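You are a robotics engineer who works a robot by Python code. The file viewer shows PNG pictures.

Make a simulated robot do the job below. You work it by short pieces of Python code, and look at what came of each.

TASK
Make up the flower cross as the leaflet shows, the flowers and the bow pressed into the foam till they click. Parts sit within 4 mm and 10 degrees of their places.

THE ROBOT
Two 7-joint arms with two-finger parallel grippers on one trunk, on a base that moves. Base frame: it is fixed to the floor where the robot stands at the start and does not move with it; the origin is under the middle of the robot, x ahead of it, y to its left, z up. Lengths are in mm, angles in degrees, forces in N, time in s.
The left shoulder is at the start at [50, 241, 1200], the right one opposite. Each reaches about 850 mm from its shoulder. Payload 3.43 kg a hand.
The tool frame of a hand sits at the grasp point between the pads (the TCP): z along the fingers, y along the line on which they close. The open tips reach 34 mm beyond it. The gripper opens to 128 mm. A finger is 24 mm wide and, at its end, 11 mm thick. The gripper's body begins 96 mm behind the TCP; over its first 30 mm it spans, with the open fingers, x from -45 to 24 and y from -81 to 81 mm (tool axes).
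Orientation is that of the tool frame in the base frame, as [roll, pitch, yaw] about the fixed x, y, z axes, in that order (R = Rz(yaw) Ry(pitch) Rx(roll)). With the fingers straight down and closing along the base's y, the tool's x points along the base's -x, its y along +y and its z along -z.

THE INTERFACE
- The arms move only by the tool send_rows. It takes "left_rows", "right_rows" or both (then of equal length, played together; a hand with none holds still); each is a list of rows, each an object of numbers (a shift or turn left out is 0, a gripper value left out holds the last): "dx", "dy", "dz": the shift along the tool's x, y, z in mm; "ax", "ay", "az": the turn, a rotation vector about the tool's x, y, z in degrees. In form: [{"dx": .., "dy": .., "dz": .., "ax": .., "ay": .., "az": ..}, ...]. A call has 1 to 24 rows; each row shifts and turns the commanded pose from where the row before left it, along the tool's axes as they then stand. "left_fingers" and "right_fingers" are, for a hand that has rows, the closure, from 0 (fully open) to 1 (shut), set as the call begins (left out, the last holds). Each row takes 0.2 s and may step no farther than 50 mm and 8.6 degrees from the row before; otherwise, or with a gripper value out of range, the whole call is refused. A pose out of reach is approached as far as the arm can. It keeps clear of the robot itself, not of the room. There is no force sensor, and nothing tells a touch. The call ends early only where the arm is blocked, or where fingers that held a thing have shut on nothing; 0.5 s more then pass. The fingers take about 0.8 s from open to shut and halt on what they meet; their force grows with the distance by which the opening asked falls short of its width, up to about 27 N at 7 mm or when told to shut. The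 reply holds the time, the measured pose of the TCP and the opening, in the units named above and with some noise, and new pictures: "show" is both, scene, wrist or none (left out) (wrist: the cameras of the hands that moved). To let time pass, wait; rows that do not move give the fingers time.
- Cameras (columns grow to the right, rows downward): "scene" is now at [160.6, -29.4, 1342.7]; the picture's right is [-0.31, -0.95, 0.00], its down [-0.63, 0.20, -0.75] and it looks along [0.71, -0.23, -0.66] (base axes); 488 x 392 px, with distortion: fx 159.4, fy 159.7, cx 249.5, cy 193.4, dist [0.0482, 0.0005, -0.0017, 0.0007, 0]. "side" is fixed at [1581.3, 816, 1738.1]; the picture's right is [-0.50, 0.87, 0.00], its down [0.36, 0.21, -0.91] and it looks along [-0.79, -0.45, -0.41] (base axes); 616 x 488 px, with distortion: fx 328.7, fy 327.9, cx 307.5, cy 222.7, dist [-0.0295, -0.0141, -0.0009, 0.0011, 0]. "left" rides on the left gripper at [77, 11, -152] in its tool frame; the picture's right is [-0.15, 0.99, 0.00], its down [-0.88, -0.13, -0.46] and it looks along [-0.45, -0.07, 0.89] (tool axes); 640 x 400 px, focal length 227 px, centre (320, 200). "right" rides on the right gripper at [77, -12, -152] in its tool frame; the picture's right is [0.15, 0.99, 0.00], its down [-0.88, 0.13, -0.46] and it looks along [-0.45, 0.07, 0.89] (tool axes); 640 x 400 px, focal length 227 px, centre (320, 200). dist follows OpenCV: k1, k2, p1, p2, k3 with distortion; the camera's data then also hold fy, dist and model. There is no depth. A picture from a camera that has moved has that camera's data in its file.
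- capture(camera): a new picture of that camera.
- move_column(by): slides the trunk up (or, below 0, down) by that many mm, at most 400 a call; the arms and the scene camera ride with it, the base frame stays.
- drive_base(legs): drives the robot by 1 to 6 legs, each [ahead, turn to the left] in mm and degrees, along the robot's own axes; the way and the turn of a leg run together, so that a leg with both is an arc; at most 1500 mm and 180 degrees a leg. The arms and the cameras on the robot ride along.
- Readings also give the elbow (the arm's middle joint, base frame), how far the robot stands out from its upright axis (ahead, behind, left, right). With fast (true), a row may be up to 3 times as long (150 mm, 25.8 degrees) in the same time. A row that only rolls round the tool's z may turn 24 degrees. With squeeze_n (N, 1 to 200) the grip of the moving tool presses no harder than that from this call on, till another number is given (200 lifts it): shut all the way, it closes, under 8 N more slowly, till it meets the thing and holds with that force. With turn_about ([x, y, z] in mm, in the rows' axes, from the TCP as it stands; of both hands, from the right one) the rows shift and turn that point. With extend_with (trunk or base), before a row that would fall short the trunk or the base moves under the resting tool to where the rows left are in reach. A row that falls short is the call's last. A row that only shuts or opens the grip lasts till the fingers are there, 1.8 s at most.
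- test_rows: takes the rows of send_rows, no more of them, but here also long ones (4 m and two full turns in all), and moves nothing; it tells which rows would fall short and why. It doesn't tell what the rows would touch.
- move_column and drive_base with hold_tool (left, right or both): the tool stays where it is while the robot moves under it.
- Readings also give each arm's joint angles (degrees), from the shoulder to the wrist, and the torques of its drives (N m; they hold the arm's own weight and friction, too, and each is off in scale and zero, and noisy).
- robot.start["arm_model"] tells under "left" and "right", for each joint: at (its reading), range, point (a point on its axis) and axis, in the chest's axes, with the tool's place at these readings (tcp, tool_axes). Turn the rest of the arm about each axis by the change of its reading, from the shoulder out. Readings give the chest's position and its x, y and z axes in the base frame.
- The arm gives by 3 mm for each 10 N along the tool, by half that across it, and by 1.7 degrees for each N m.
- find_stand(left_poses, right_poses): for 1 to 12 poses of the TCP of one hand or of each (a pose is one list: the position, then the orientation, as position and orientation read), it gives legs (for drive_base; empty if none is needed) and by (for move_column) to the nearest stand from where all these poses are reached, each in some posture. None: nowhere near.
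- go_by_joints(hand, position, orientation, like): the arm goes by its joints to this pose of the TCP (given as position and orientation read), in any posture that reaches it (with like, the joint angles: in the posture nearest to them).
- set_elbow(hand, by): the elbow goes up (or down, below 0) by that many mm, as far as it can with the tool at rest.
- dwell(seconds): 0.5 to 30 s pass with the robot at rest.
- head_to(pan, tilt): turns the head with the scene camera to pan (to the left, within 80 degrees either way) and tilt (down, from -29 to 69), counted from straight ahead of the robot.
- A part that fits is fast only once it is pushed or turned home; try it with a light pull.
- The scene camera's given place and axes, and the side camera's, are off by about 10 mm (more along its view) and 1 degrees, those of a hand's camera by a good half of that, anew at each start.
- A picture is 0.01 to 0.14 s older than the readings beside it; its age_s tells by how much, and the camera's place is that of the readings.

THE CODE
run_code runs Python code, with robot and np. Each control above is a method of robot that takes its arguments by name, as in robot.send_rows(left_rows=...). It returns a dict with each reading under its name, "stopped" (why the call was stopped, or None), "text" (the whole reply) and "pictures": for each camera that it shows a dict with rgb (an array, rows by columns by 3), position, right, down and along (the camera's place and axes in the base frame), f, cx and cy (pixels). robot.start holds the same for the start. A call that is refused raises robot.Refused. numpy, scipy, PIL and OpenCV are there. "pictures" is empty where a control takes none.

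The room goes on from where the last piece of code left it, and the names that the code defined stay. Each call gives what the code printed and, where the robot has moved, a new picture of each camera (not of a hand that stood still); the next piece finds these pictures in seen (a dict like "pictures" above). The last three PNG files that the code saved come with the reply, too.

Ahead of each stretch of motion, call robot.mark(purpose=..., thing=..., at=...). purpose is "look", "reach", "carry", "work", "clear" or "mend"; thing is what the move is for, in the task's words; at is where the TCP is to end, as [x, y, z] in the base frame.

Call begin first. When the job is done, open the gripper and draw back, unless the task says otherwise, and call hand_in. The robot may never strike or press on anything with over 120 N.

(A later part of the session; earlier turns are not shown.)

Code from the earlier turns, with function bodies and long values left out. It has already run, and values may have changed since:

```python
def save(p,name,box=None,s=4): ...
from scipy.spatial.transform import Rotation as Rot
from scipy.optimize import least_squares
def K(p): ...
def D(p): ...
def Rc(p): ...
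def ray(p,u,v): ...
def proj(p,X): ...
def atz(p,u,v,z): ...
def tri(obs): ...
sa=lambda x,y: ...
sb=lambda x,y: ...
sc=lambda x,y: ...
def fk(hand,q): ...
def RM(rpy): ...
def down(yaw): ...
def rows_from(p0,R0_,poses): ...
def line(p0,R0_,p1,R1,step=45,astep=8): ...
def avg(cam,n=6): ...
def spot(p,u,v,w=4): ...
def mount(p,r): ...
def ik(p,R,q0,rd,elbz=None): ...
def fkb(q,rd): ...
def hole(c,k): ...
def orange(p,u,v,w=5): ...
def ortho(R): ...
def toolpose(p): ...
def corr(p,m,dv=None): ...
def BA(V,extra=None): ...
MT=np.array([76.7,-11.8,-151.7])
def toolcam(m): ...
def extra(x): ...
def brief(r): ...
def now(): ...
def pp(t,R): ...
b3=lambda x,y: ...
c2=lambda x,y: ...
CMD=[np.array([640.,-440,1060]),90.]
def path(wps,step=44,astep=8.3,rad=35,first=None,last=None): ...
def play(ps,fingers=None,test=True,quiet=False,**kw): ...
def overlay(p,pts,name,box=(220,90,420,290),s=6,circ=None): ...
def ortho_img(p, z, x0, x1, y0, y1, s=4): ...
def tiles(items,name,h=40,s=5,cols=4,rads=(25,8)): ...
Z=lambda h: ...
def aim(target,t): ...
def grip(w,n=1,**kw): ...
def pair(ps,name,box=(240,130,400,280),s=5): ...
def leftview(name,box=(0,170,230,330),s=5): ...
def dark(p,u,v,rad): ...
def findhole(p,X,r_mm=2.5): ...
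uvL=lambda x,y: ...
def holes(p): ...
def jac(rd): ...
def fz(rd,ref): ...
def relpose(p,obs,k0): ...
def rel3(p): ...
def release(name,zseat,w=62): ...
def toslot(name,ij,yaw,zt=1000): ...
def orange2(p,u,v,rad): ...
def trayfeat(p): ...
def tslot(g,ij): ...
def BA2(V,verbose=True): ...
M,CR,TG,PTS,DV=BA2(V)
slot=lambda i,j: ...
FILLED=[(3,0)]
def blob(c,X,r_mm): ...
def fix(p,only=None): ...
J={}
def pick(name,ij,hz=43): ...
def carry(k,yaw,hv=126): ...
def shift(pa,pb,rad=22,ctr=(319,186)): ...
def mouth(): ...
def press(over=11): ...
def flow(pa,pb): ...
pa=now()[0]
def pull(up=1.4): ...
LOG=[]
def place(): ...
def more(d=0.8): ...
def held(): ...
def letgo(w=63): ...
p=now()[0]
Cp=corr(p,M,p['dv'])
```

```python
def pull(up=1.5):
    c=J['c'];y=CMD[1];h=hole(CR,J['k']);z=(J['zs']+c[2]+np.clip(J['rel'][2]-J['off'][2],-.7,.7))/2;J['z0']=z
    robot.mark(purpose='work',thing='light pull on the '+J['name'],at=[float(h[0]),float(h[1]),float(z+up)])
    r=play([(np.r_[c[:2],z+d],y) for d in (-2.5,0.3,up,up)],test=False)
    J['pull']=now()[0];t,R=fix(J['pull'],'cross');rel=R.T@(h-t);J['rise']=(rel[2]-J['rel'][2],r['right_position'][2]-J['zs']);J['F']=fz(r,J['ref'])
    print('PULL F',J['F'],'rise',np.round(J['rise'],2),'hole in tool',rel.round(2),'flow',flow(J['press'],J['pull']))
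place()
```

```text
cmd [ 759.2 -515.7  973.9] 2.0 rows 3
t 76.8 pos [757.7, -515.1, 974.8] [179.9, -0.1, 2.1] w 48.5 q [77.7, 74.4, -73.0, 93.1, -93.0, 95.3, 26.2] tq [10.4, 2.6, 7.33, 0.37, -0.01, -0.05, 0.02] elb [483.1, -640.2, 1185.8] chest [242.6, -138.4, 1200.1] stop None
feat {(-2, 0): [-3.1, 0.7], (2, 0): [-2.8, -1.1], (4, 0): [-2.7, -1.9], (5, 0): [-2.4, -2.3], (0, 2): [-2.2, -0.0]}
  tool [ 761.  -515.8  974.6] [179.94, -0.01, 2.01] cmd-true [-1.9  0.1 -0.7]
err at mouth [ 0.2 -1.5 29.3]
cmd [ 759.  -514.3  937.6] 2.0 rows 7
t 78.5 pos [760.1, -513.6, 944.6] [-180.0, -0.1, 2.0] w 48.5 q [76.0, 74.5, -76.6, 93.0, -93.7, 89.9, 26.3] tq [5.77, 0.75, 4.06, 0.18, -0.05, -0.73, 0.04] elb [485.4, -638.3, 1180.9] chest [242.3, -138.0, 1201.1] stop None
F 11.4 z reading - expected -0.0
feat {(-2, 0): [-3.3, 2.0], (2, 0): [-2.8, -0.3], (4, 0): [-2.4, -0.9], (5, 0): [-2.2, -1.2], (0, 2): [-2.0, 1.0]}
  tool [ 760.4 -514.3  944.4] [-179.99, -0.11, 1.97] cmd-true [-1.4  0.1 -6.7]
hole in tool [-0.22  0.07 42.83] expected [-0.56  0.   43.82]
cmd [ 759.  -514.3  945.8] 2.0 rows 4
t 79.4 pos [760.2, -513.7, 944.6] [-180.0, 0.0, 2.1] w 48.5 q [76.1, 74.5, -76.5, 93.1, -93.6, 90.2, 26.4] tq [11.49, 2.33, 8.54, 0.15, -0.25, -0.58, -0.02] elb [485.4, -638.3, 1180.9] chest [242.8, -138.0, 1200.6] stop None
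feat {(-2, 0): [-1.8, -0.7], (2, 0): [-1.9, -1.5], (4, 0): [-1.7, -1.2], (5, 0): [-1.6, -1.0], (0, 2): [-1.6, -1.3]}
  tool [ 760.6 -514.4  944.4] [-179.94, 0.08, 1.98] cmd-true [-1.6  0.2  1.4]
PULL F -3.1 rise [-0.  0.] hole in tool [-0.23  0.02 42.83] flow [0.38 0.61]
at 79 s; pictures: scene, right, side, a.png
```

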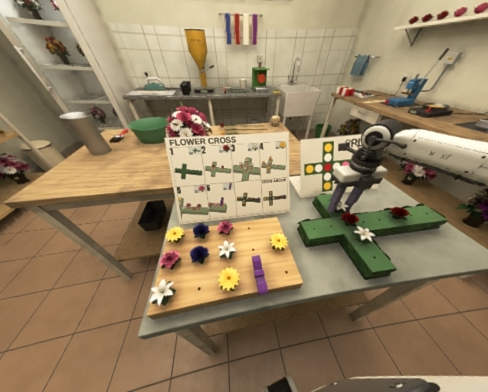

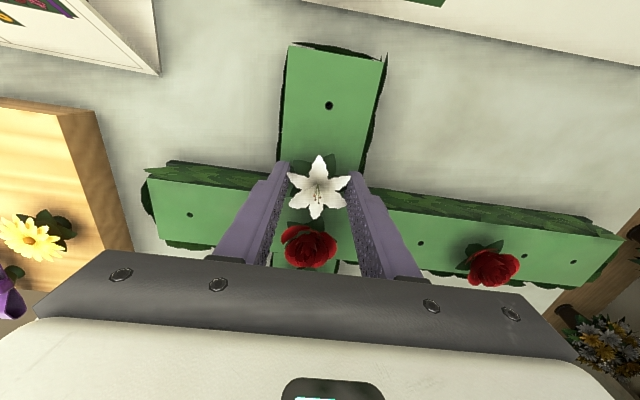

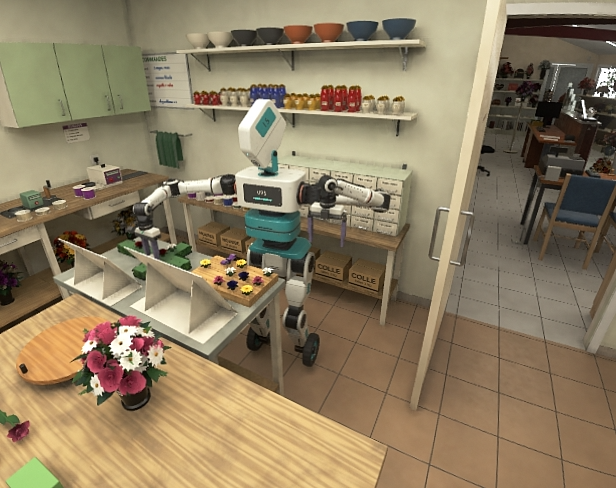

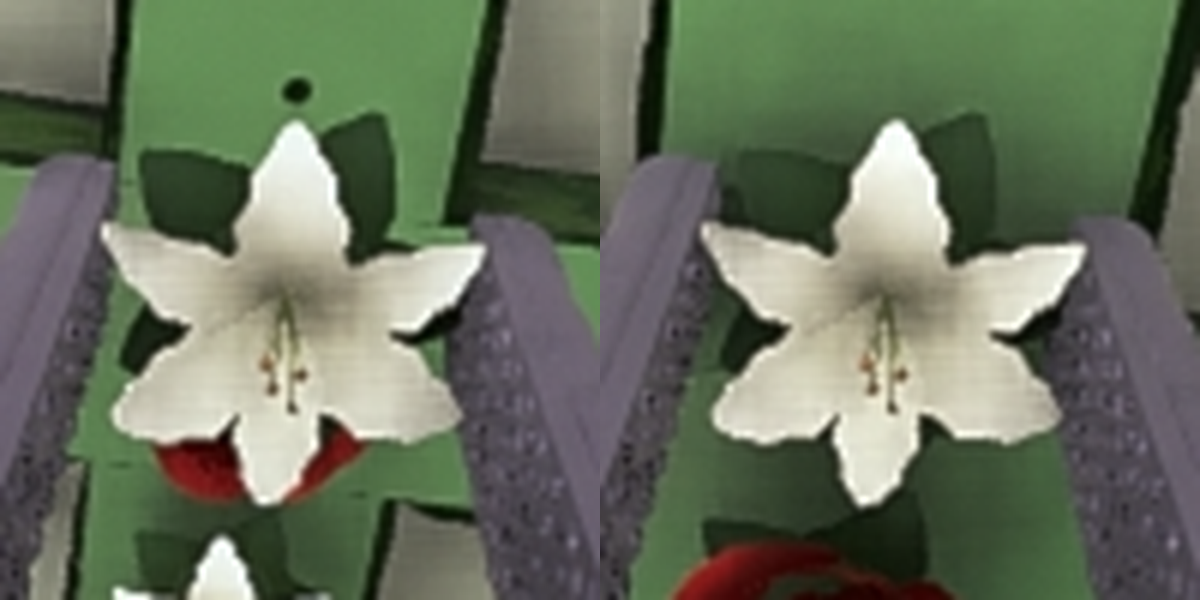

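```python
letgo()
def fetch(name,ij,k,yaw,hz=43.5,wr=(44,54)):
    toslot(name,ij,yaw);pick(name,ij,hz)
    pair([J['open'],J['grip']],'b.png',box=(270,135,370,235),s=5)
    assert wr[0]<J['w']<wr[1] and abs(J['off'][0])<2.5
    J['off'][1]=0
    carry(k,yaw)
    pair([J['open'],J['grip'],J['hover']],'b.png',box=(270,135,370,235),s=5)
fetch('third white flower',(1,2),(1,0),92)
```

```text
released 63.6 [759.2, -513.5, 945.9]
cmd [ 650.8 -114.1  990. ] 92.0 rows 14
t 83.5 pos [650.5, -111.5, 990.1] [180.0, 0.2, 91.8] w 63.6 q [85.2, 21.3, -79.4, 103.8, -92.2, 99.9, 0.1] tq [14.02, 0.33, 7.49, 0.23, -0.1, -0.04, -0.02] elb [642.9, -407.3, 1176.5] chest [242.6, -139.7, 1197.5] stop None
feat {'T01': [-0.2, -0.5], 'T13': [-0.3, -0.7], 'Y1': [0.2, -0.0]}
  tool [ 652.  -112.1  989.3] [179.97, 0.22, 91.98] cmd-true [-1.2 -2.   0.7]
t 85.9 pos [650.9, -115.5, 935.6] [-180.0, -0.1, 92.1] w 46.2 q [79.9, 22.6, -83.4, 104.5, -98.3, 94.8, -0.9] tq [14.19, -0.21, 7.1, 0.68, 0.0, 0.04, 0.04] elb [637.8, -412.9, 1148.0] chest [242.6, -139.7, 1197.5] stop None
feat {'T01': [-0.7, -0.4], 'T13': [-0.7, -1.3], 'Y1': [-0.6, -0.2]}
  tool [ 652.3 -115.   934.9] [179.99, -0.07, 92.05] cmd-true [-0.5 -1.2  1.4]
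in hand [ 0.52  0.77 42.73]
cmd [ 702.  -574.2 1027.5] 92.0 rows 14
t 89.1 pos [702.1, -575.1, 1026.1] [-180.0, -0.1, 92.2] w 46.2 q [83.0, 87.5, -71.4, 98.8, -88.4, 101.4, -70.4] tq [7.16, 1.91, 7.12, -0.04, -0.08, 0.06, 0.06] elb [422.7, -667.0, 1200.2] chest [243.3, -138.6, 1200.6] stop None
feat {(-1, 0): [-0.1, -0.3], (1, 0): [-0.1, -0.8], (4, 0): [-0.1, -1.5], (0, -2): [-0.7, -0.6], (0, 2): [0.4, -0.5]}
  tool [ 703.4 -575.4 1025.9] [179.98, -0.15, 92.08] cmd-true [-1.5  1.2  1.7]
at 89 s; pictures: scene, right, side, b.png
```

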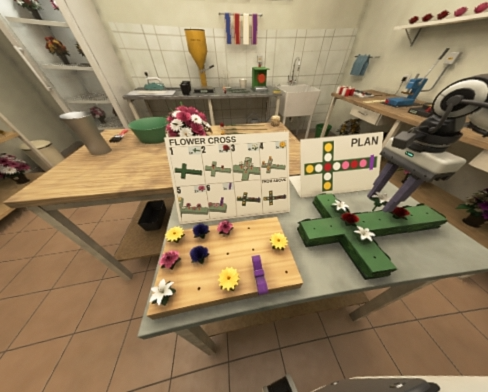

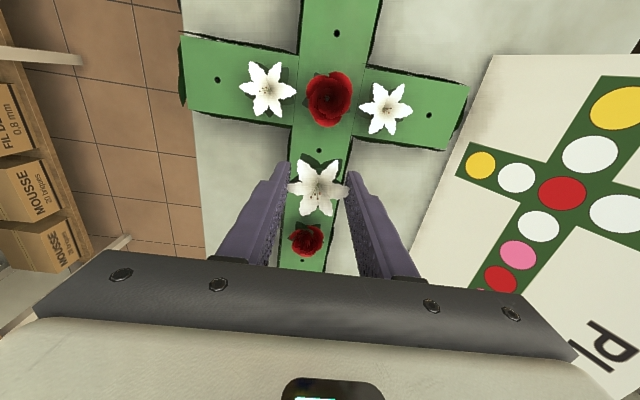

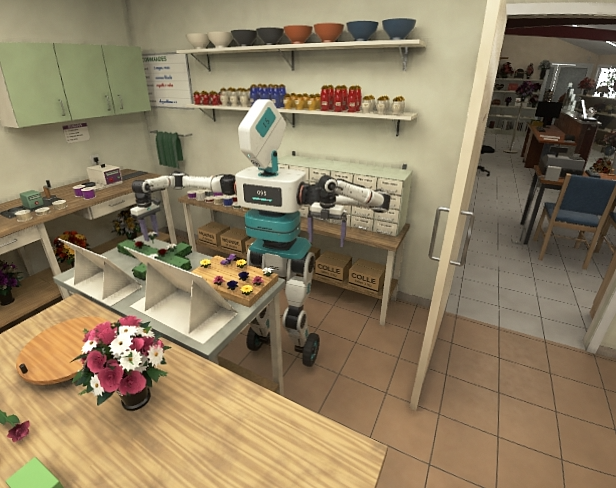

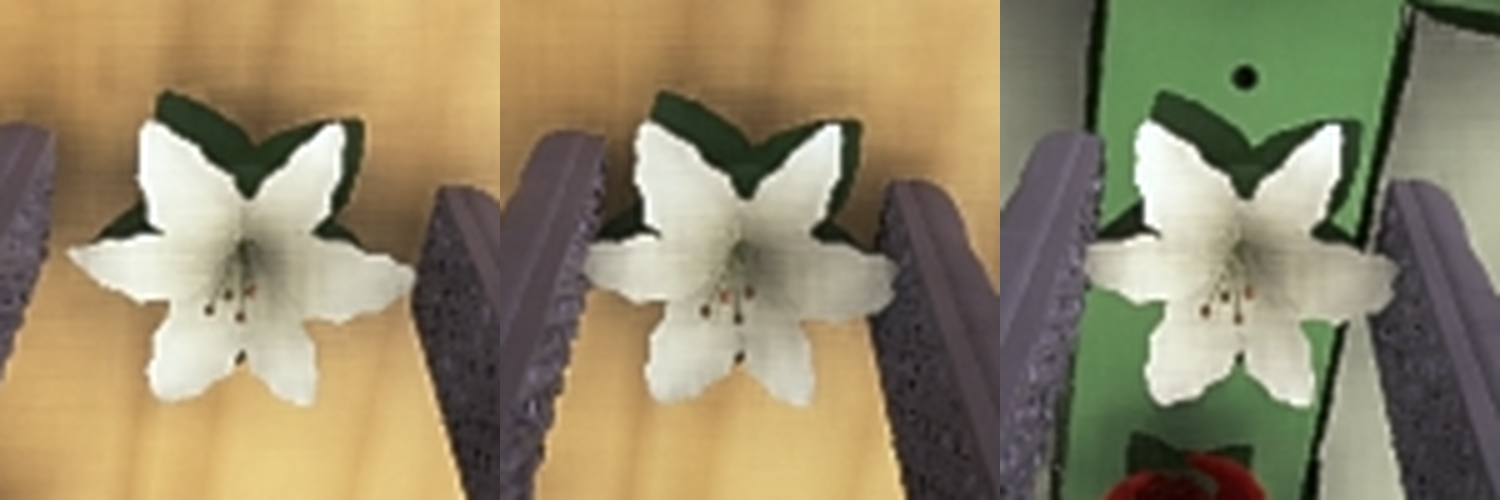

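```python
place()
```

```text
cmd [ 702.8 -573.9  974.9] 92.0 rows 3
t 90.1 pos [702.4, -574.3, 973.3] [-180.0, 0.0, 92.1] w 46.2 q [77.3, 88.6, -75.0, 100.2, -89.8, 92.3, -70.3] tq [7.43, 2.95, 7.2, 0.12, 0.03, -0.02, 0.05] elb [414.8, -666.7, 1198.2] chest [243.3, -138.5, 1200.6] stop None
feat {(-1, 0): [-0.5, -0.2], (0, -2): [-0.3, -0.3], (0, 2): [-0.7, -0.1]}
  tool [ 703.2 -574.3  974.2] [-180.0, -0.0, 92.07] cmd-true [-0.4  0.5  0.7]
err at mouth [-1.1  0.6 29.9]
cmd [ 703.9 -574.5  938. ] 92.0 rows 7
t 91.6 pos [703.4, -574.8, 944.7] [179.9, 0.0, 92.1] w 46.2 q [73.8, 88.3, -77.0, 99.6, -90.9, 86.9, -70.6] tq [4.14, 1.88, 3.84, 0.08, 0.25, -0.46, 0.05] elb [419.8, -667.6, 1195.3] chest [241.8, -137.2, 1199.1] stop None
F 10.4 z reading - expected -0.3
feat {(2, 0): [-1.5, -0.5], (0, -2): [-1.6, -0.6], (0, 2): [-1.7, -0.6]}
  tool [ 704.3 -574.8  944.1] [179.89, -0.06, 92.0] cmd-true [-0.3  0.3 -6.1]
hole in tool [ 0.33 -0.05 42.6 ] expected [ 0.52  0.   42.73]
cmd [ 703.9 -574.5  946.3] 92.0 rows 4
t 92.5 pos [703.4, -574.8, 944.7] [-180.0, 0.0, 92.1] w 46.2 q [73.9, 88.4, -76.8, 100.0, -90.9, 87.2, -70.3] tq [8.69, 2.96, 8.82, 0.5, 0.42, -0.03, 0.03] elb [417.2, -665.7, 1195.4] chest [242.9, -139.8, 1199.0] stop None
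feat {(2, 0): [-1.5, -0.4], (0, -2): [-1.5, -0.6], (0, 2): [-1.7, -0.6]}
  tool [ 704.3 -574.8  944.1] [179.98, -0.07, 92.01] cmd-true [-0.4  0.3  2.1]
PULL F -4.4 rise [0.02 0.  ] hole in tool [ 0.33 -0.05 42.62] flow [0.09 0.39]
at 93 s; pictures: scene, right, side, a.png
```

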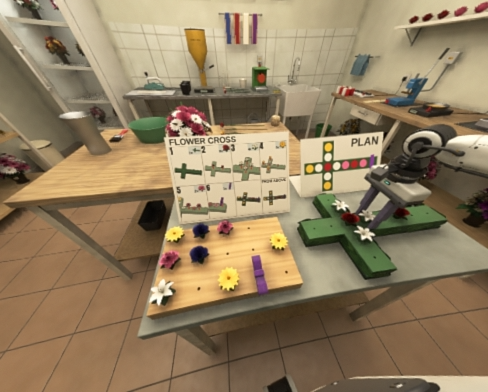

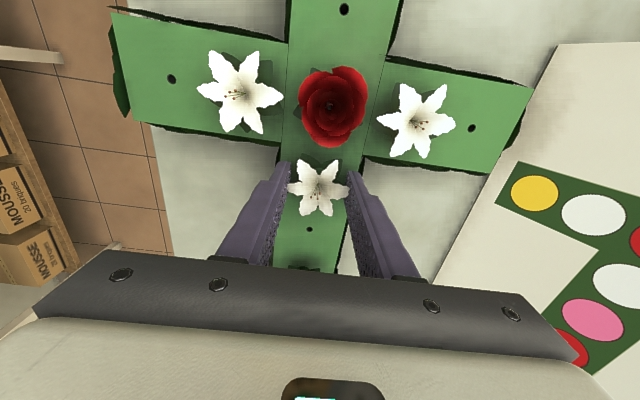

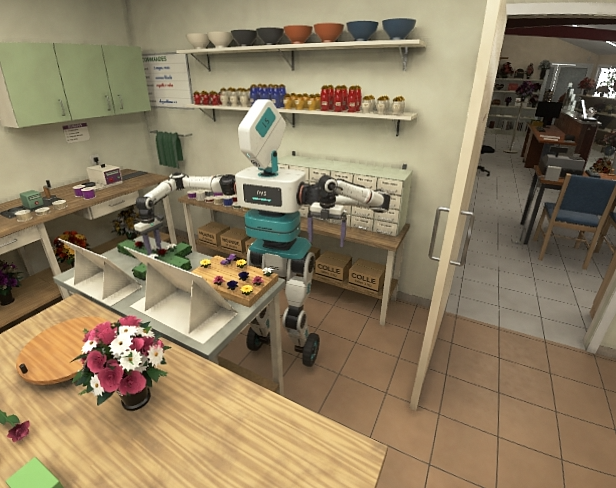

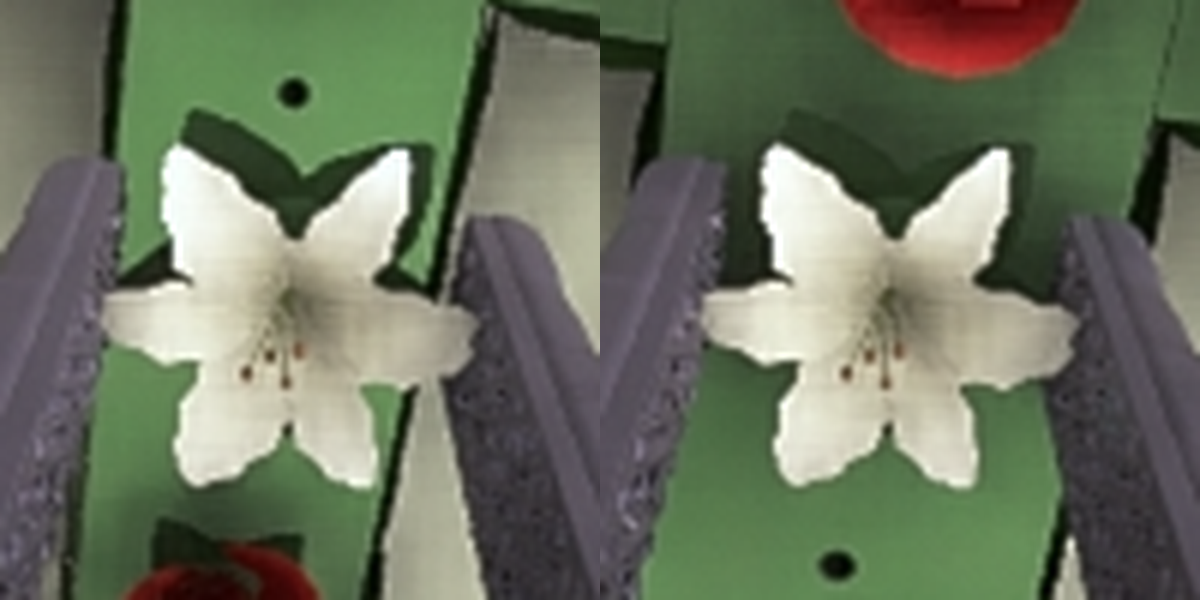

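```python
letgo()
BI=np.array([-1.3,0.,0.])
fetch('fourth white flower',(0,0),(-1,0),92)
```

```text
released 63.2 [703.5, -576.1, 945.5]
cmd [568.4  34.7 990. ] 92.0 rows 17
t 97.3 pos [568.7, 36.1, 990.0] [-180.0, 0.2, 92.0] w 63.2 q [88.8, -6.7, -84.0, 88.1, -91.4, 96.3, 12.8] tq [13.04, 0.04, 7.45, 0.3, -0.08, -0.08, 0.07] elb [626.5, -260.9, 1192.4] chest [242.5, -138.4, 1198.4] stop None
feat {'T01': [0.0, -1.0], 'T12': [0.5, -1.4], 'Y3': [0.9, 0.2]}
  tool [569.4  35.4 989.8] [179.92, 0.1, 91.97] cmd-true [-1.  -0.7  0.2]
t 99.5 pos [568.6, 34.7, 935.8] [-180.0, 0.1, 92.0] w 46.8 q [84.0, -6.1, -89.1, 88.4, -96.0, 91.3, 12.6] tq [13.23, -0.75, 7.2, 0.45, 0.0, 0.04, 0.02] elb [625.8, -260.4, 1169.9] chest [242.5, -138.4, 1198.4] stop None
feat {'T01': [2.0, -1.7], 'Y3': [2.5, -0.9]}
  tool [569.5  34.7 936.1] [-179.97, -0.07, 91.99] cmd-true [-0.9 -0.7 -0.3]
in hand [-0.09  0.18 44.01]
cmd [ 698.9 -458.4 1027.5] 92.0 rows 16
t 103.2 pos [698.7, -457.5, 1025.9] [-180.0, 0.1, 92.0] w 46.8 q [85.6, 77.4, -73.4, 110.5, -86.5, 101.8, -48.5] tq [9.27, 0.49, 6.78, -0.21, -0.07, 0.14, 0.07] elb [474.1, -645.7, 1199.1] chest [243.8, -138.9, 1201.4] stop None
feat {(-2, 0): [-1.3, -0.7], (-1, 0): [-1.4, -1.0], (2, 0): [-1.4, -1.9], (0, -2): [-2.1, -1.4], (0, 2): [-1.0, -1.2]}
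  tool [ 700.3 -457.9 1027. ] [-179.95, -0.03, 91.95] cmd-true [-1.4 -0.4  0.5]
at 103 s; pictures: scene, right, side, b.png
```

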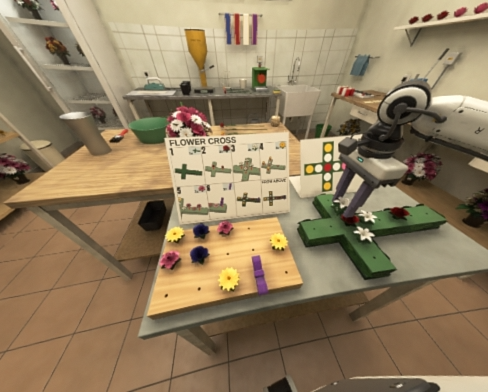

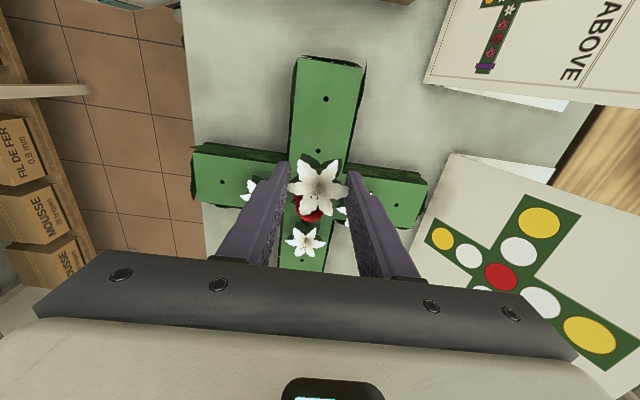

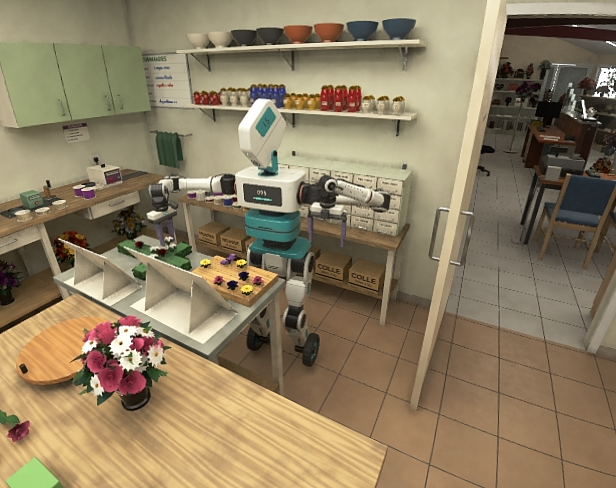

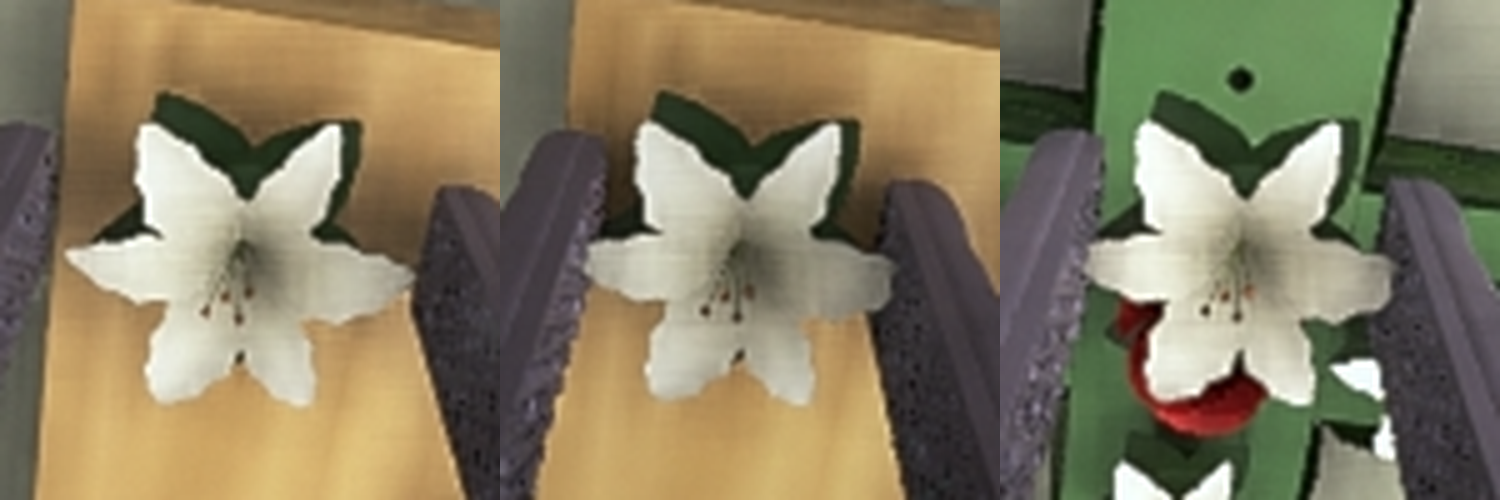

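```python
place()
```

```text
cmd [ 698.9 -458.8  975. ] 92.0 rows 3
t 104.2 pos [697.6, -457.2, 974.8] [-180.0, 0.1, 92.0] w 46.8 q [79.4, 78.5, -76.3, 111.9, -90.7, 93.8, -48.6] tq [9.04, 2.15, 6.91, 0.17, -0.01, -0.03, 0.05] elb [466.2, -648.1, 1190.3] chest [243.8, -139.0, 1201.4] stop None
feat {(-2, 0): [-0.1, 0.3], (0, -2): [-0.4, 0.8], (0, 2): [-0.7, 0.3]}
  tool [ 699.2 -456.8  974.6] [-179.99, 0.02, 92.02] cmd-true [-0.3 -2.   0.5]
err at mouth [-1.1  1.5 29. ]
cmd [ 700.  -460.2  939. ] 92.0 rows 7
t 105.7 pos [699.4, -457.6, 945.6] [-180.0, 0.1, 92.0] w 46.8 q [75.8, 78.5, -77.9, 111.2, -93.2, 89.2, -49.4] tq [5.19, 1.89, 3.52, -0.34, -0.5, -0.49, 0.04] elb [467.3, -649.0, 1185.0] chest [241.6, -137.5, 1200.7] stop None
F 11.1 z reading - expected -0.4
feat {(-2, 0): [-0.3, -0.2], (0, -2): [-0.8, -1.1], (0, 2): [0.0, -0.5]}
  tool [ 700.1 -458.5  945.4] [179.85, -0.13, 92.07] cmd-true [-0.1 -1.7 -6.4]
hole in tool [ 0.03  0.07 43.85] expected [-0.09  0.   44.01]
cmd [ 700.  -460.2  947.2] 92.0 rows 4
t 106.6 pos [699.4, -457.6, 945.6] [-179.9, 0.0, 92.0] w 46.8 q [75.9, 78.5, -77.8, 111.5, -93.1, 89.5, -49.2] tq [10.31, 3.59, 8.47, -0.6, -0.69, 0.05, -0.03] elb [467.3, -649.0, 1185.0] chest [242.4, -138.8, 1200.3] stop None
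feat {(-2, 0): [-0.3, -0.3], (0, -2): [-0.8, -1.1], (0, 2): [0.1, -0.6]}
  tool [ 700.1 -458.5  945.4] [179.99, -0.15, 92.09] cmd-true [-0.2 -1.7  1.9]
PULL F -4.5 rise [-0.02  0.  ] hole in tool [ 0.03  0.11 43.83] flow [0.55 1.08]
at 107 s; pictures: scene, right, side, a.png
```

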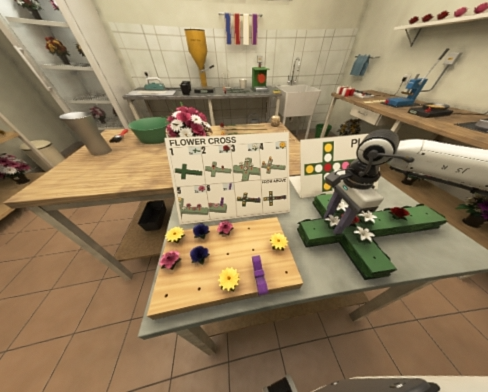

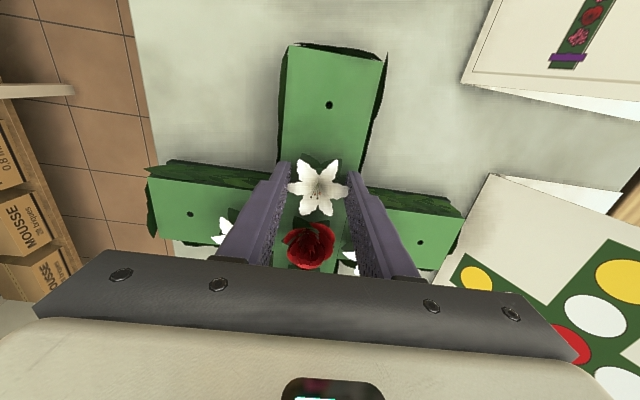

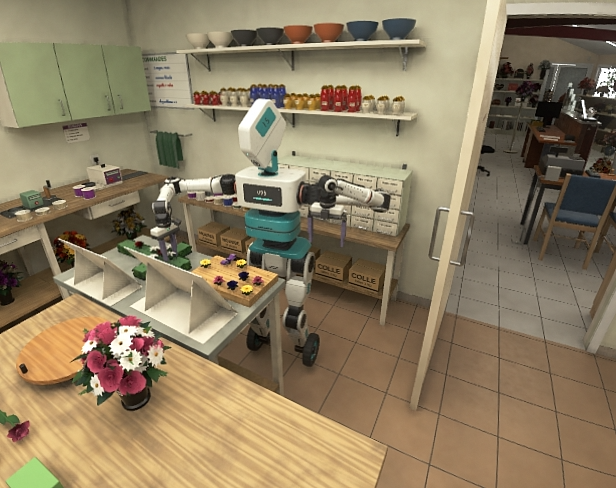

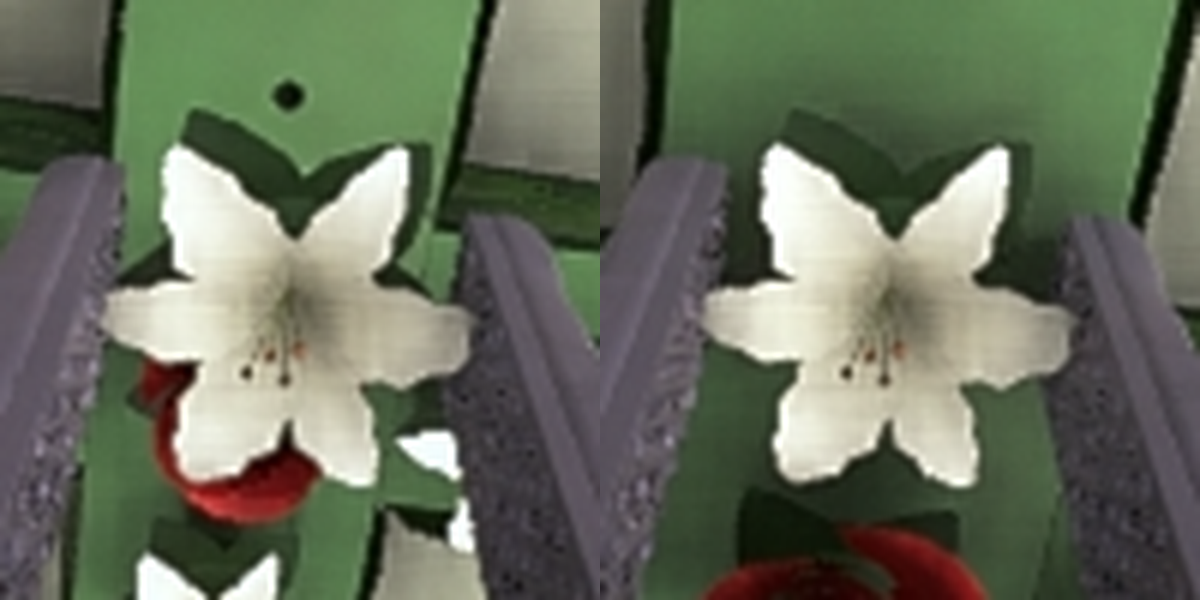

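```python
letgo()
fetch('first yellow flower',(2,0),(-2,0),92)
from scipy.ndimage import map_coordinates
EW=dict(w=32.,e=45.)
def edgepts():
    P=58.07;w,e=EW['w'],EW['e'];L=[]
    for s in(-1,1):
        for a in list(np.arange(-2*P-e+8,-w-6,10))+list(np.arange(w+8,5*P+e-6,10)): L.append((a,s*w,0,s,'w'))
        for a in np.arange(w+8,2*P+e-6,10):
            for s2 in(-1,1): L.append((s*w,s2*a,s,0,'w'))
    for b in np.arange(-24,25,6): L+=[(-2*P-e,b,-1,0,'e'),(5*P+e,b,1,0,'f'),(b,2*P+e,0,1,'e'),(b,-2*P-e,0,-1,'e')]
    a=np.radians(CR[3]);ex=np.array([np.cos(a),np.sin(a),0]);ef=np.array([np.sin(a),-np.cos(a),0])
    return [(CR[:3]+f*ef+x*ex,nf*ef+nx*ex,k) for f,x,nf,nx,k in L]
def edges(c,rng_=4.):
    out=[];im=c['rgb'].astype(float);ss=np.arange(-rng_-3,rng_+.01,.2)
    for X,n,k in edgepts():
        if (X-c['position'])@c['along']<60 or np.linalg.norm((X-c['position'])[:2])>240: continue
        uv=proj(c,X+ss[:,None]*n)
        if uv[:,0].min()<3 or uv[:,0].max()>636 or uv[:,1].min()<3 or (uv[:,1]>258+(uv[:,0]-250)*.09).any(): continue
        v=np.array([map_coordinates(im[...,i],[uv[:,1],uv[:,0]],order=1) for i in range(3)]).T
        g=v[:,1]-(v[:,0]+v[:,2])/2;g0=np.median(g[:10])
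        if g0<30 or v[:10,1].min()<85 or g[:10].min()<.8*g0 or (v[:10,0]>v[:10,1]*.85).any(): continue
        lo=g.min()
        if lo>.5*g0: continue
        th=(g0+max(lo,0))/2;i=np.argmax(g<th);s=ss[i-1]+.2*(g[i-1]-th)/(g[i-1]-g[i])
        out.append((X,n,k,s,proj(c,X+s*n)[0]))
    return out
for q in [LOG[1]['press'],LOG[2]['press'],LOG[3]['press'],LOG[1]['hover'],LOG[0]['hover'],pa]:
    E=edges(corr(q,M,q['dv']),6)
    print({k:(len([e for e in E if e[2]==k]),np.percentile([e[3] for e in E if e[2]==k] or [0],[20,50,80]).round(2).tolist()) for k in 'wef'})
```

```text
released 63.3 [700.4, -460.8, 946.0]
cmd [724.4  40.2 990. ] 92.0 rows 14
t 110.7 pos [725.6, 42.1, 989.3] [-179.9, 0.1, 92.0] w 63.3 q [90.2, -10.9, -84.1, 51.7, -93.4, 94.8, -19.4] tq [15.93, 0.43, 5.32, 0.22, -0.1, -0.06, 0.06] elb [615.8, -237.2, 1201.9] chest [242.8, -139.0, 1198.4] stop None
feat {'T01': [-1.3, -1.5], 'T00': [-1.5, -0.9], 'Y3': [-0.6, -0.5]}
  tool [725.2  42.6 988.9] [-179.97, 0.05, 92.06] cmd-true [-0.7 -2.4  1.1]
t 112.8 pos [724.9, 39.1, 935.9] [-180.0, 0.0, 92.0] w 46.3 q [85.2, -10.1, -87.2, 52.5, -95.9, 89.9, -19.3] tq [16.45, -0.93, 5.68, 0.37, 0.0, 0.03, 0.03] elb [618.4, -240.0, 1172.0] chest [242.8, -138.9, 1198.4] stop None
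feat {'T01': [-1.0, -1.3], 'T00': [-1.0, -1.0]}
  tool [726.2  40.1 936.1] [179.92, -0.19, 91.98] cmd-true [-1.2 -2.2  0.6]
in hand [ 0.02 -0.57 44.01]
cmd [ 696.9 -400.3 1027.5] 92.0 rows 14
t 116.1 pos [697.3, -401.9, 1026.4] [180.0, -0.2, 92.0] w 46.3 q [86.9, 70.1, -74.1, 113.1, -85.7, 102.2, -38.5] tq [10.8, 0.09, 6.51, -0.37, -0.07, 0.14, 0.07] elb [508.0, -626.0, 1194.2] chest [242.8, -138.9, 1198.4] stop None
feat {(-2, 0): [0.2, 0.0], (0, -2): [-0.2, -0.4]}
  tool [ 698.1 -401.3 1026.9] [-179.98, -0.18, 92.1] cmd-true [-1.2  0.9  0.6]
{'w': (41, [1.99, 2.15, 2.33]), 'e': (0, [0.0, 0.0, 0.0]), 'f': (0, [0.0, 0.0, 0.0])}
{'w': (56, [1.87, 2.18, 2.33]), 'e': (0, [0.0, 0.0, 0.0]), 'f': (0, [0.0, 0.0, 0.0])}
{'w': (39, [1.82, 2.11, 2.34]), 'e': (0, [0.0, 0.0, 0.0]), 'f': (0, [0.0, 0.0, 0.0])}
{'w': (59, [1.86, 2.17, 2.36]), 'e': (0, [0.0, 0.0, 0.0]), 'f': (0, [0.0, 0.0, 0.0])}
{'w': (71, [2.09, 2.26, 2.42]), 'e': (0, [0.0, 0.0, 0.0]), 'f': (0, [0.0, 0.0, 0.0])}
{'w': (64, [1.75, 2.03, 2.25]), 'e': (0, [0.0, 0.0, 0.0]), 'f': (0, [0.0, 0.0, 0.0])}
at 116 s; pictures: scene, right, side, b.png
```

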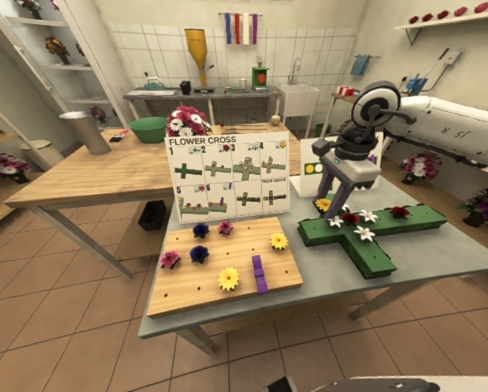

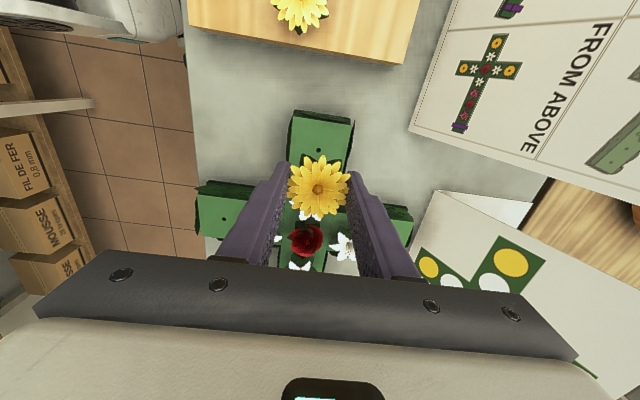

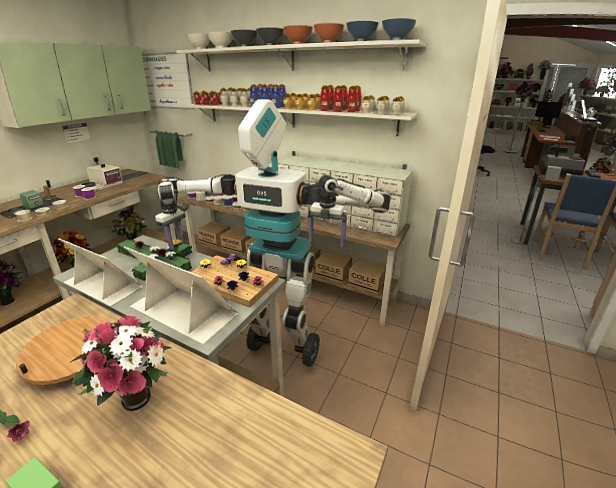

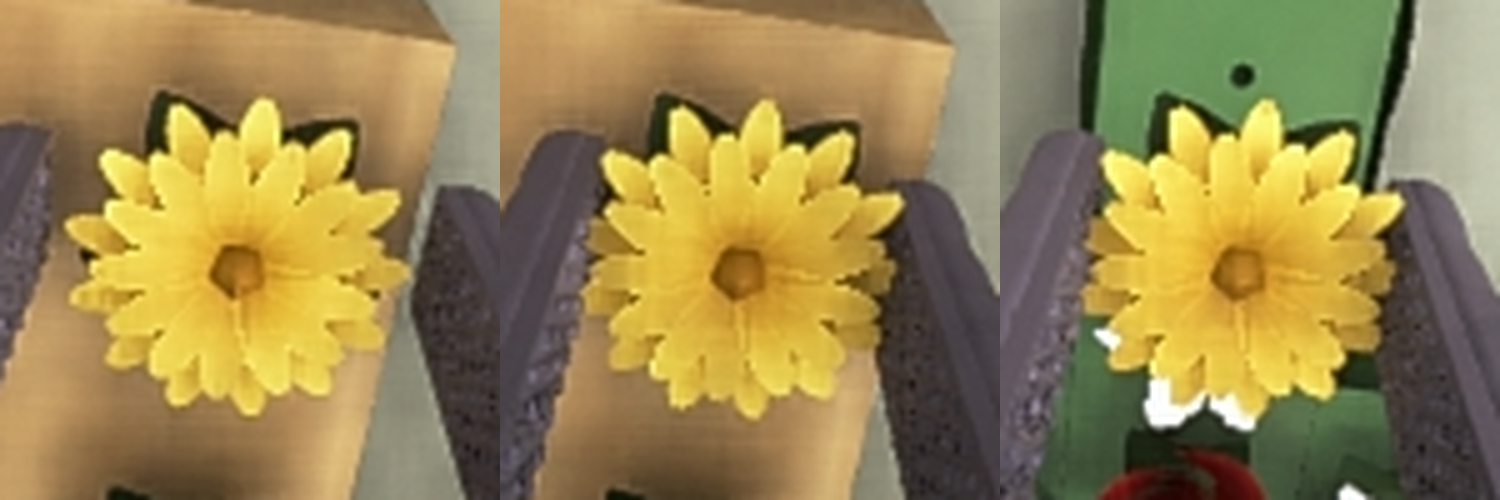

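```python
EW.update(w=34.15,e=35.)
res=[]
for q in [LOG[1]['press'],LOG[2]['press'],LOG[3]['press'],LOG[1]['hover'],LOG[0]['hover'],pa]:
    E=edges(corr(q,M,q['dv']),5);res+=[e[3] for e in E if e[2]!='w']
    print({k:(len([e for e in E if e[2]==k]),np.percentile([e[3] for e in E if e[2]==k] or [0],[20,50,80]).round(2).tolist()) for k in 'wef'})
EW['e']+=np.median(res);print(EW)
fix0=fix
import io,contextlib
def fix(p,only=None):
    if only!='cross': return fix0(p,only)
    with contextlib.redirect_stdout(io.StringIO()): fix0(p,only)
    E=edges(corr(p,M,p['dv']),3.5);F=[(hole(CR,k),np.array(uv)) for k,uv in p['obs'].items()]
    UV=np.array([e[4] for e in E]).reshape(-1,2);XX=np.array([e[0] for e in E]).reshape(-1,3);NN=np.array([e[1] for e in E]).reshape(-1,3)
    def er(q):
        d=np.c_[(UV[:,0]-q['cx'])/q['f'],(UV[:,1]-q['cy'])/q['f'],np.ones(len(UV))]@Rc(q).T
        Y=q['position']+d*((CR[2]-q['position'][2])/d[:,2:]);return ((Y-XX)*NN).sum(1)
    def f(dv):
        q=corr(p,M,dv);return np.r_[(dv[:3]-[1,.5,0])/.9,dv[3:]/.08,np.ravel([(proj(q,X)[0]-uv)/.15 for X,uv in F]),er(q)/.45]
    dv=least_squares(f,p['dv'],loss='cauchy',f_scale=2.5).x;p['dv']=dv;e=er(corr(p,M,dv))
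    t,R=toolpose(p);c0=t+R@MT;R=Rot.from_rotvec(dv[3:],degrees=True).as_matrix()@R;t=c0+dv[:3]-R@MT
    print('  holes',list(p['obs']),'edges',len(E),'ends',sum(x[2]!='w' for x in E),'med',round(float(np.median(abs(e))),2) if len(E) else None,'tool',pp(t,R),'cmd-true',(CMD[0]-t).round(1));return t,R
for j in LOG:
    t,R=fix(j['press'],'cross');print((R.T@(hole(CR,j['k'])-t)).round(2),j['rel'].round(2))
J['t'],J['R']=fix(J['hover'],'cross')
```

```text
{'w': (44, [-0.16, 0.03, 0.13]), 'e': (18, [-1.17, -0.96, -0.85]), 'f': (0, [0.0, 0.0, 0.0])}
{'w': (52, [-0.16, 0.04, 0.21]), 'e': (18, [-1.24, -0.98, -0.51]), 'f': (0, [0.0, 0.0, 0.0])}
{'w': (40, [-0.21, 0.04, 0.18]), 'e': (27, [-1.16, -0.85, -0.42]), 'f': (0, [0.0, 0.0, 0.0])}
{'w': (64, [-0.18, 0.06, 0.26]), 'e': (18, [-0.97, -0.75, -0.59]), 'f': (0, [0.0, 0.0, 0.0])}
{'w': (78, [-0.06, 0.17, 0.34]), 'e': (12, [-1.28, -0.94, -0.8]), 'f': (0, [0.0, 0.0, 0.0])}
{'w': (65, [-0.37, -0.14, 0.1]), 'e': (0, [0.0, 0.0, 0.0]), 'f': (9, [-0.79, -0.68, -0.46])}
{'w': 34.15, 'e': np.float64(34.14462506877952)}
  holes [(-2, 0), (2, 0), (0, -2)] edges 94 ends 18 med 0.14 tool [ 644.6 -518.4  942.4] [-179.83, -0.17, 2.0] cmd-true [ 52.3 118.1  85.1]
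[-0.49  0.1  40.87] [-0.46  0.06 40.72]
  holes [(-2, 0), (2, 0), (4, 0), (5, 0), (0, 2)] edges 60 ends 18 med 0.1 tool [ 760.5 -514.3  944.4] [-179.98, -0.06, 1.95] cmd-true [-63.6 114.   83.1]
[-0.29  0.08 42.86] [-0.22  0.07 42.83]
  holes [(2, 0), (0, -2), (0, 2)] edges 72 ends 18 med 0.13 tool [ 704.1 -574.8  944.3] [179.85, -0.05, 91.99] cmd-true [ -7.2 174.5  83.3]
[ 0.3   0.03 42.74] [ 0.33 -0.05 42.6 ]
  holes [(-2, 0), (0, -2), (0, 2)] edges 66 ends 27 med 0.19 tool [ 700.  -458.4  945.5] [179.86, -0.09, 92.05] cmd-true [-3.1 58.1 82. ]
[-0.05  0.1  43.96] [ 0.03  0.07 43.85]
  holes [(-2, 0), (0, -2)] edges 38 ends 18 med 0.15 tool [ 698.1 -401.3 1026.6] [179.99, -0.15, 92.06] cmd-true [-1.2  1.   0.9]
at 116 s; pictures: none, as the robot has not moved
```

```python
place()
```

```text
cmd [ 697.  -399.5  975.5] 92.0 rows 3
t 117.2 pos [696.6, -400.2, 974.7] [-179.9, -0.1, 92.0] w 46.3 q [80.8, 70.8, -76.9, 114.3, -90.8, 95.2, -38.7] tq [9.72, 1.64, 7.03, 0.21, -0.05, -0.06, 0.05] elb [502.2, -628.7, 1183.6] chest [242.8, -138.8, 1198.4] stop None
  holes [(0, -2)] edges 35 ends 17 med 0.16 tool [ 698.5 -399.6  975.2] [-179.98, -0.09, 92.02] cmd-true [-1.4  0.1  0.3]
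err at mouth [ 0.2  0.9 29.6]
cmd [ 696.8 -400.3  938.8] 92.0 rows 7
t 118.7 pos [697.4, -400.8, 944.9] [-179.9, 0.0, 92.0] w 46.3 q [79.4, 70.9, -81.2, 113.9, -93.4, 90.4, -39.1] tq [5.56, 0.46, 2.91, 0.13, -0.38, -0.68, 0.1] elb [501.5, -629.0, 1179.2] chest [241.8, -139.2, 1197.9] stop None
F 12.7 z reading - expected -0.9
  holes [] edges 29 ends 13 med 0.14 tool [ 698.  -399.9  945.6] [-179.93, -0.11, 91.98] cmd-true [-1.2 -0.4 -6.7]
hole in tool [-0.51  0.22 44.03] expected [ 0.02  0.   44.01]
cmd [ 696.8 -400.3  946.9] 92.0 rows 4
t 119.6 pos [697.4, -400.8, 944.9] [-179.9, 0.0, 92.0] w 46.3 q [79.5, 71.1, -81.1, 114.3, -93.3, 90.5, -38.9] tq [10.47, 1.43, 7.55, -0.03, -0.02, 0.11, 0.02] elb [504.6, -629.4, 1181.3] chest [242.5, -139.1, 1198.2] stop None
  holes [] edges 31 ends 14 med 0.15 tool [ 698.  -399.9  945.6] [-179.92, -0.11, 92.02] cmd-true [-1.2 -0.5  1.3]
PULL F -1.9 rise [0.04 0.  ] hole in tool [-0.56  0.25 44.07] flow [0.14 0.25]
at 120 s; pictures: scene, right, side, a.png
```

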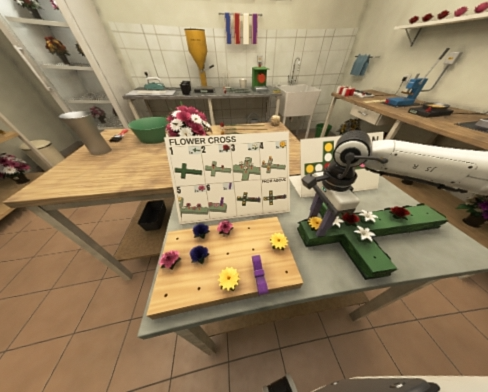

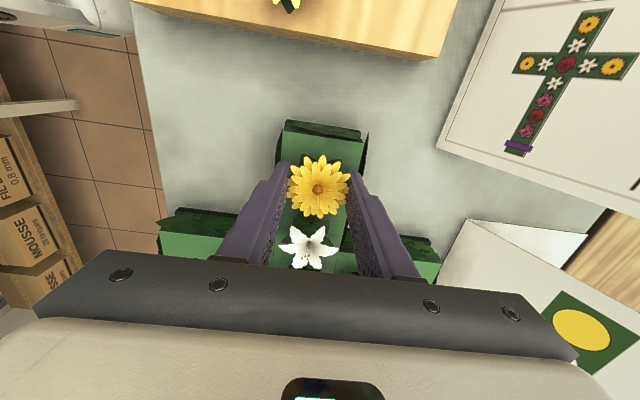

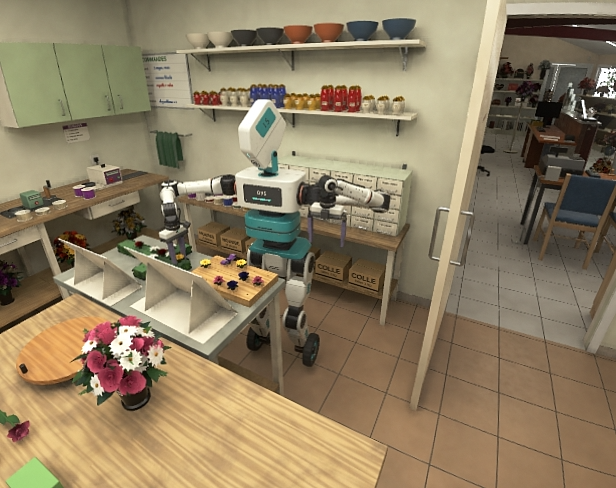

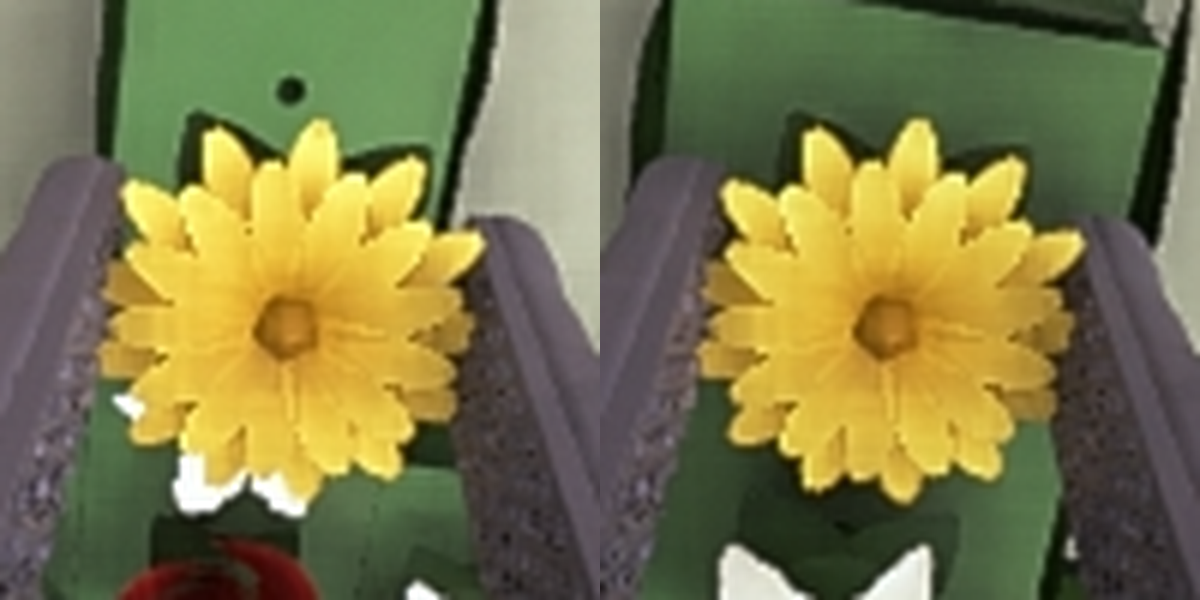

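```python
more(0.7)
letgo()
BI=np.array([-2.2,0.,0.])
fetch('second yellow flower',(1,4),(0,2),2)
```

```text
cmd [ 696.8 -400.3  947.6] 92.0 rows 2
t 120.1 pos [697.4, -400.8, 944.9] [-179.9, 0.0, 92.0] w 46.3 q [79.5, 71.1, -81.0, 114.3, -93.3, 90.5, -38.9] tq [11.71, 1.8, 8.41, 0.01, -0.04, 0.23, 0.01] elb [500.9, -629.1, 1181.8] chest [242.7, -139.2, 1198.3] stop None
  holes [] edges 30 ends 14 med 0.19 tool [ 698.  -399.9  945.6] [-179.93, -0.11, 92.01] cmd-true [-1.2 -0.4  1.9]
PULL F -5.2 rise [0.06 0.  ] hole in tool [-0.53  0.26 44.09] flow [0.17 0.34]
released 63.4 [697.7, -400.8, 945.2]
cmd [ 656.3 -266.2  990. ] 2.0 rows 13
t 123.9 pos [656.4, -265.6, 990.5] [179.7, 0.2, 1.7] w 63.4 q [85.3, 50.5, -79.2, 120.1, -88.9, 98.0, 77.9] tq [12.04, 0.87, 6.62, -0.29, -0.01, 0.0, -0.02] elb [579.9, -552.6, 1185.9] chest [244.8, -138.6, 1198.8] stop None
feat {'T01': [-2.2, 0.9], 'T13': [-1.8, 0.1], 'T04': [-1.9, -0.3], 'T23': [-1.5, 0.2], 'T12': [-2.0, 0.6], 'T00': [-2.0, 1.5], (0, -2): [-1.9, -0.6], 'Y1': [-1.8, 0.4], 'Y2': [-1.7, -0.4]}
  tool [ 658.4 -265.6  990.2] [179.62, 0.13, 1.76] cmd-true [-2.2 -0.6 -0.2]
t 126.5 pos [657.6, -266.5, 935.5] [179.8, 0.3, 1.9] w 48.8 q [79.1, 51.2, -82.8, 120.1, -96.4, 92.5, 76.6] tq [11.79, 0.76, 6.63, 0.5, -0.01, 0.05, 0.03] elb [579.5, -554.2, 1165.6] chest [244.8, -138.8, 1198.8] stop None
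feat {'T01': [-2.0, 1.2], 'T13': [-1.3, -0.4], 'T04': [-1.7, -1.1], 'T23': [-0.8, -0.5], 'T12': [-1.3, 0.2], (0, -2): [-1.1, -1.5], 'Y1': [-3.2, 0.1]}
  tool [ 658.7 -267.6  935.5] [179.69, 0.16, 2.01] cmd-true [-2.3  1.1 -0.1]
in hand [-0.05 -1.65 43.4 ]
cmd [ 816.1 -512.4 1027.5] 2.0 rows 11
t 129.1 pos [815.2, -511.7, 1026.0] [179.9, 0.1, 1.9] w 48.8 q [90.0, 63.4, -78.1, 75.6, -93.0, 101.6, 20.2] tq [13.06, 0.54, 6.62, 0.36, -0.1, -0.06, 0.07] elb [536.3, -605.4, 1203.1] chest [244.8, -138.9, 1198.6] stop None
  holes [(4, 0), (5, 0), (0, 2)] edges 28 ends 12 med 0.1 tool [ 818.3 -512.6 1026.4] [179.97, 0.17, 1.93] cmd-true [-2.2  0.2  1.1]
at 129 s; pictures: scene, right, side, b.png
```

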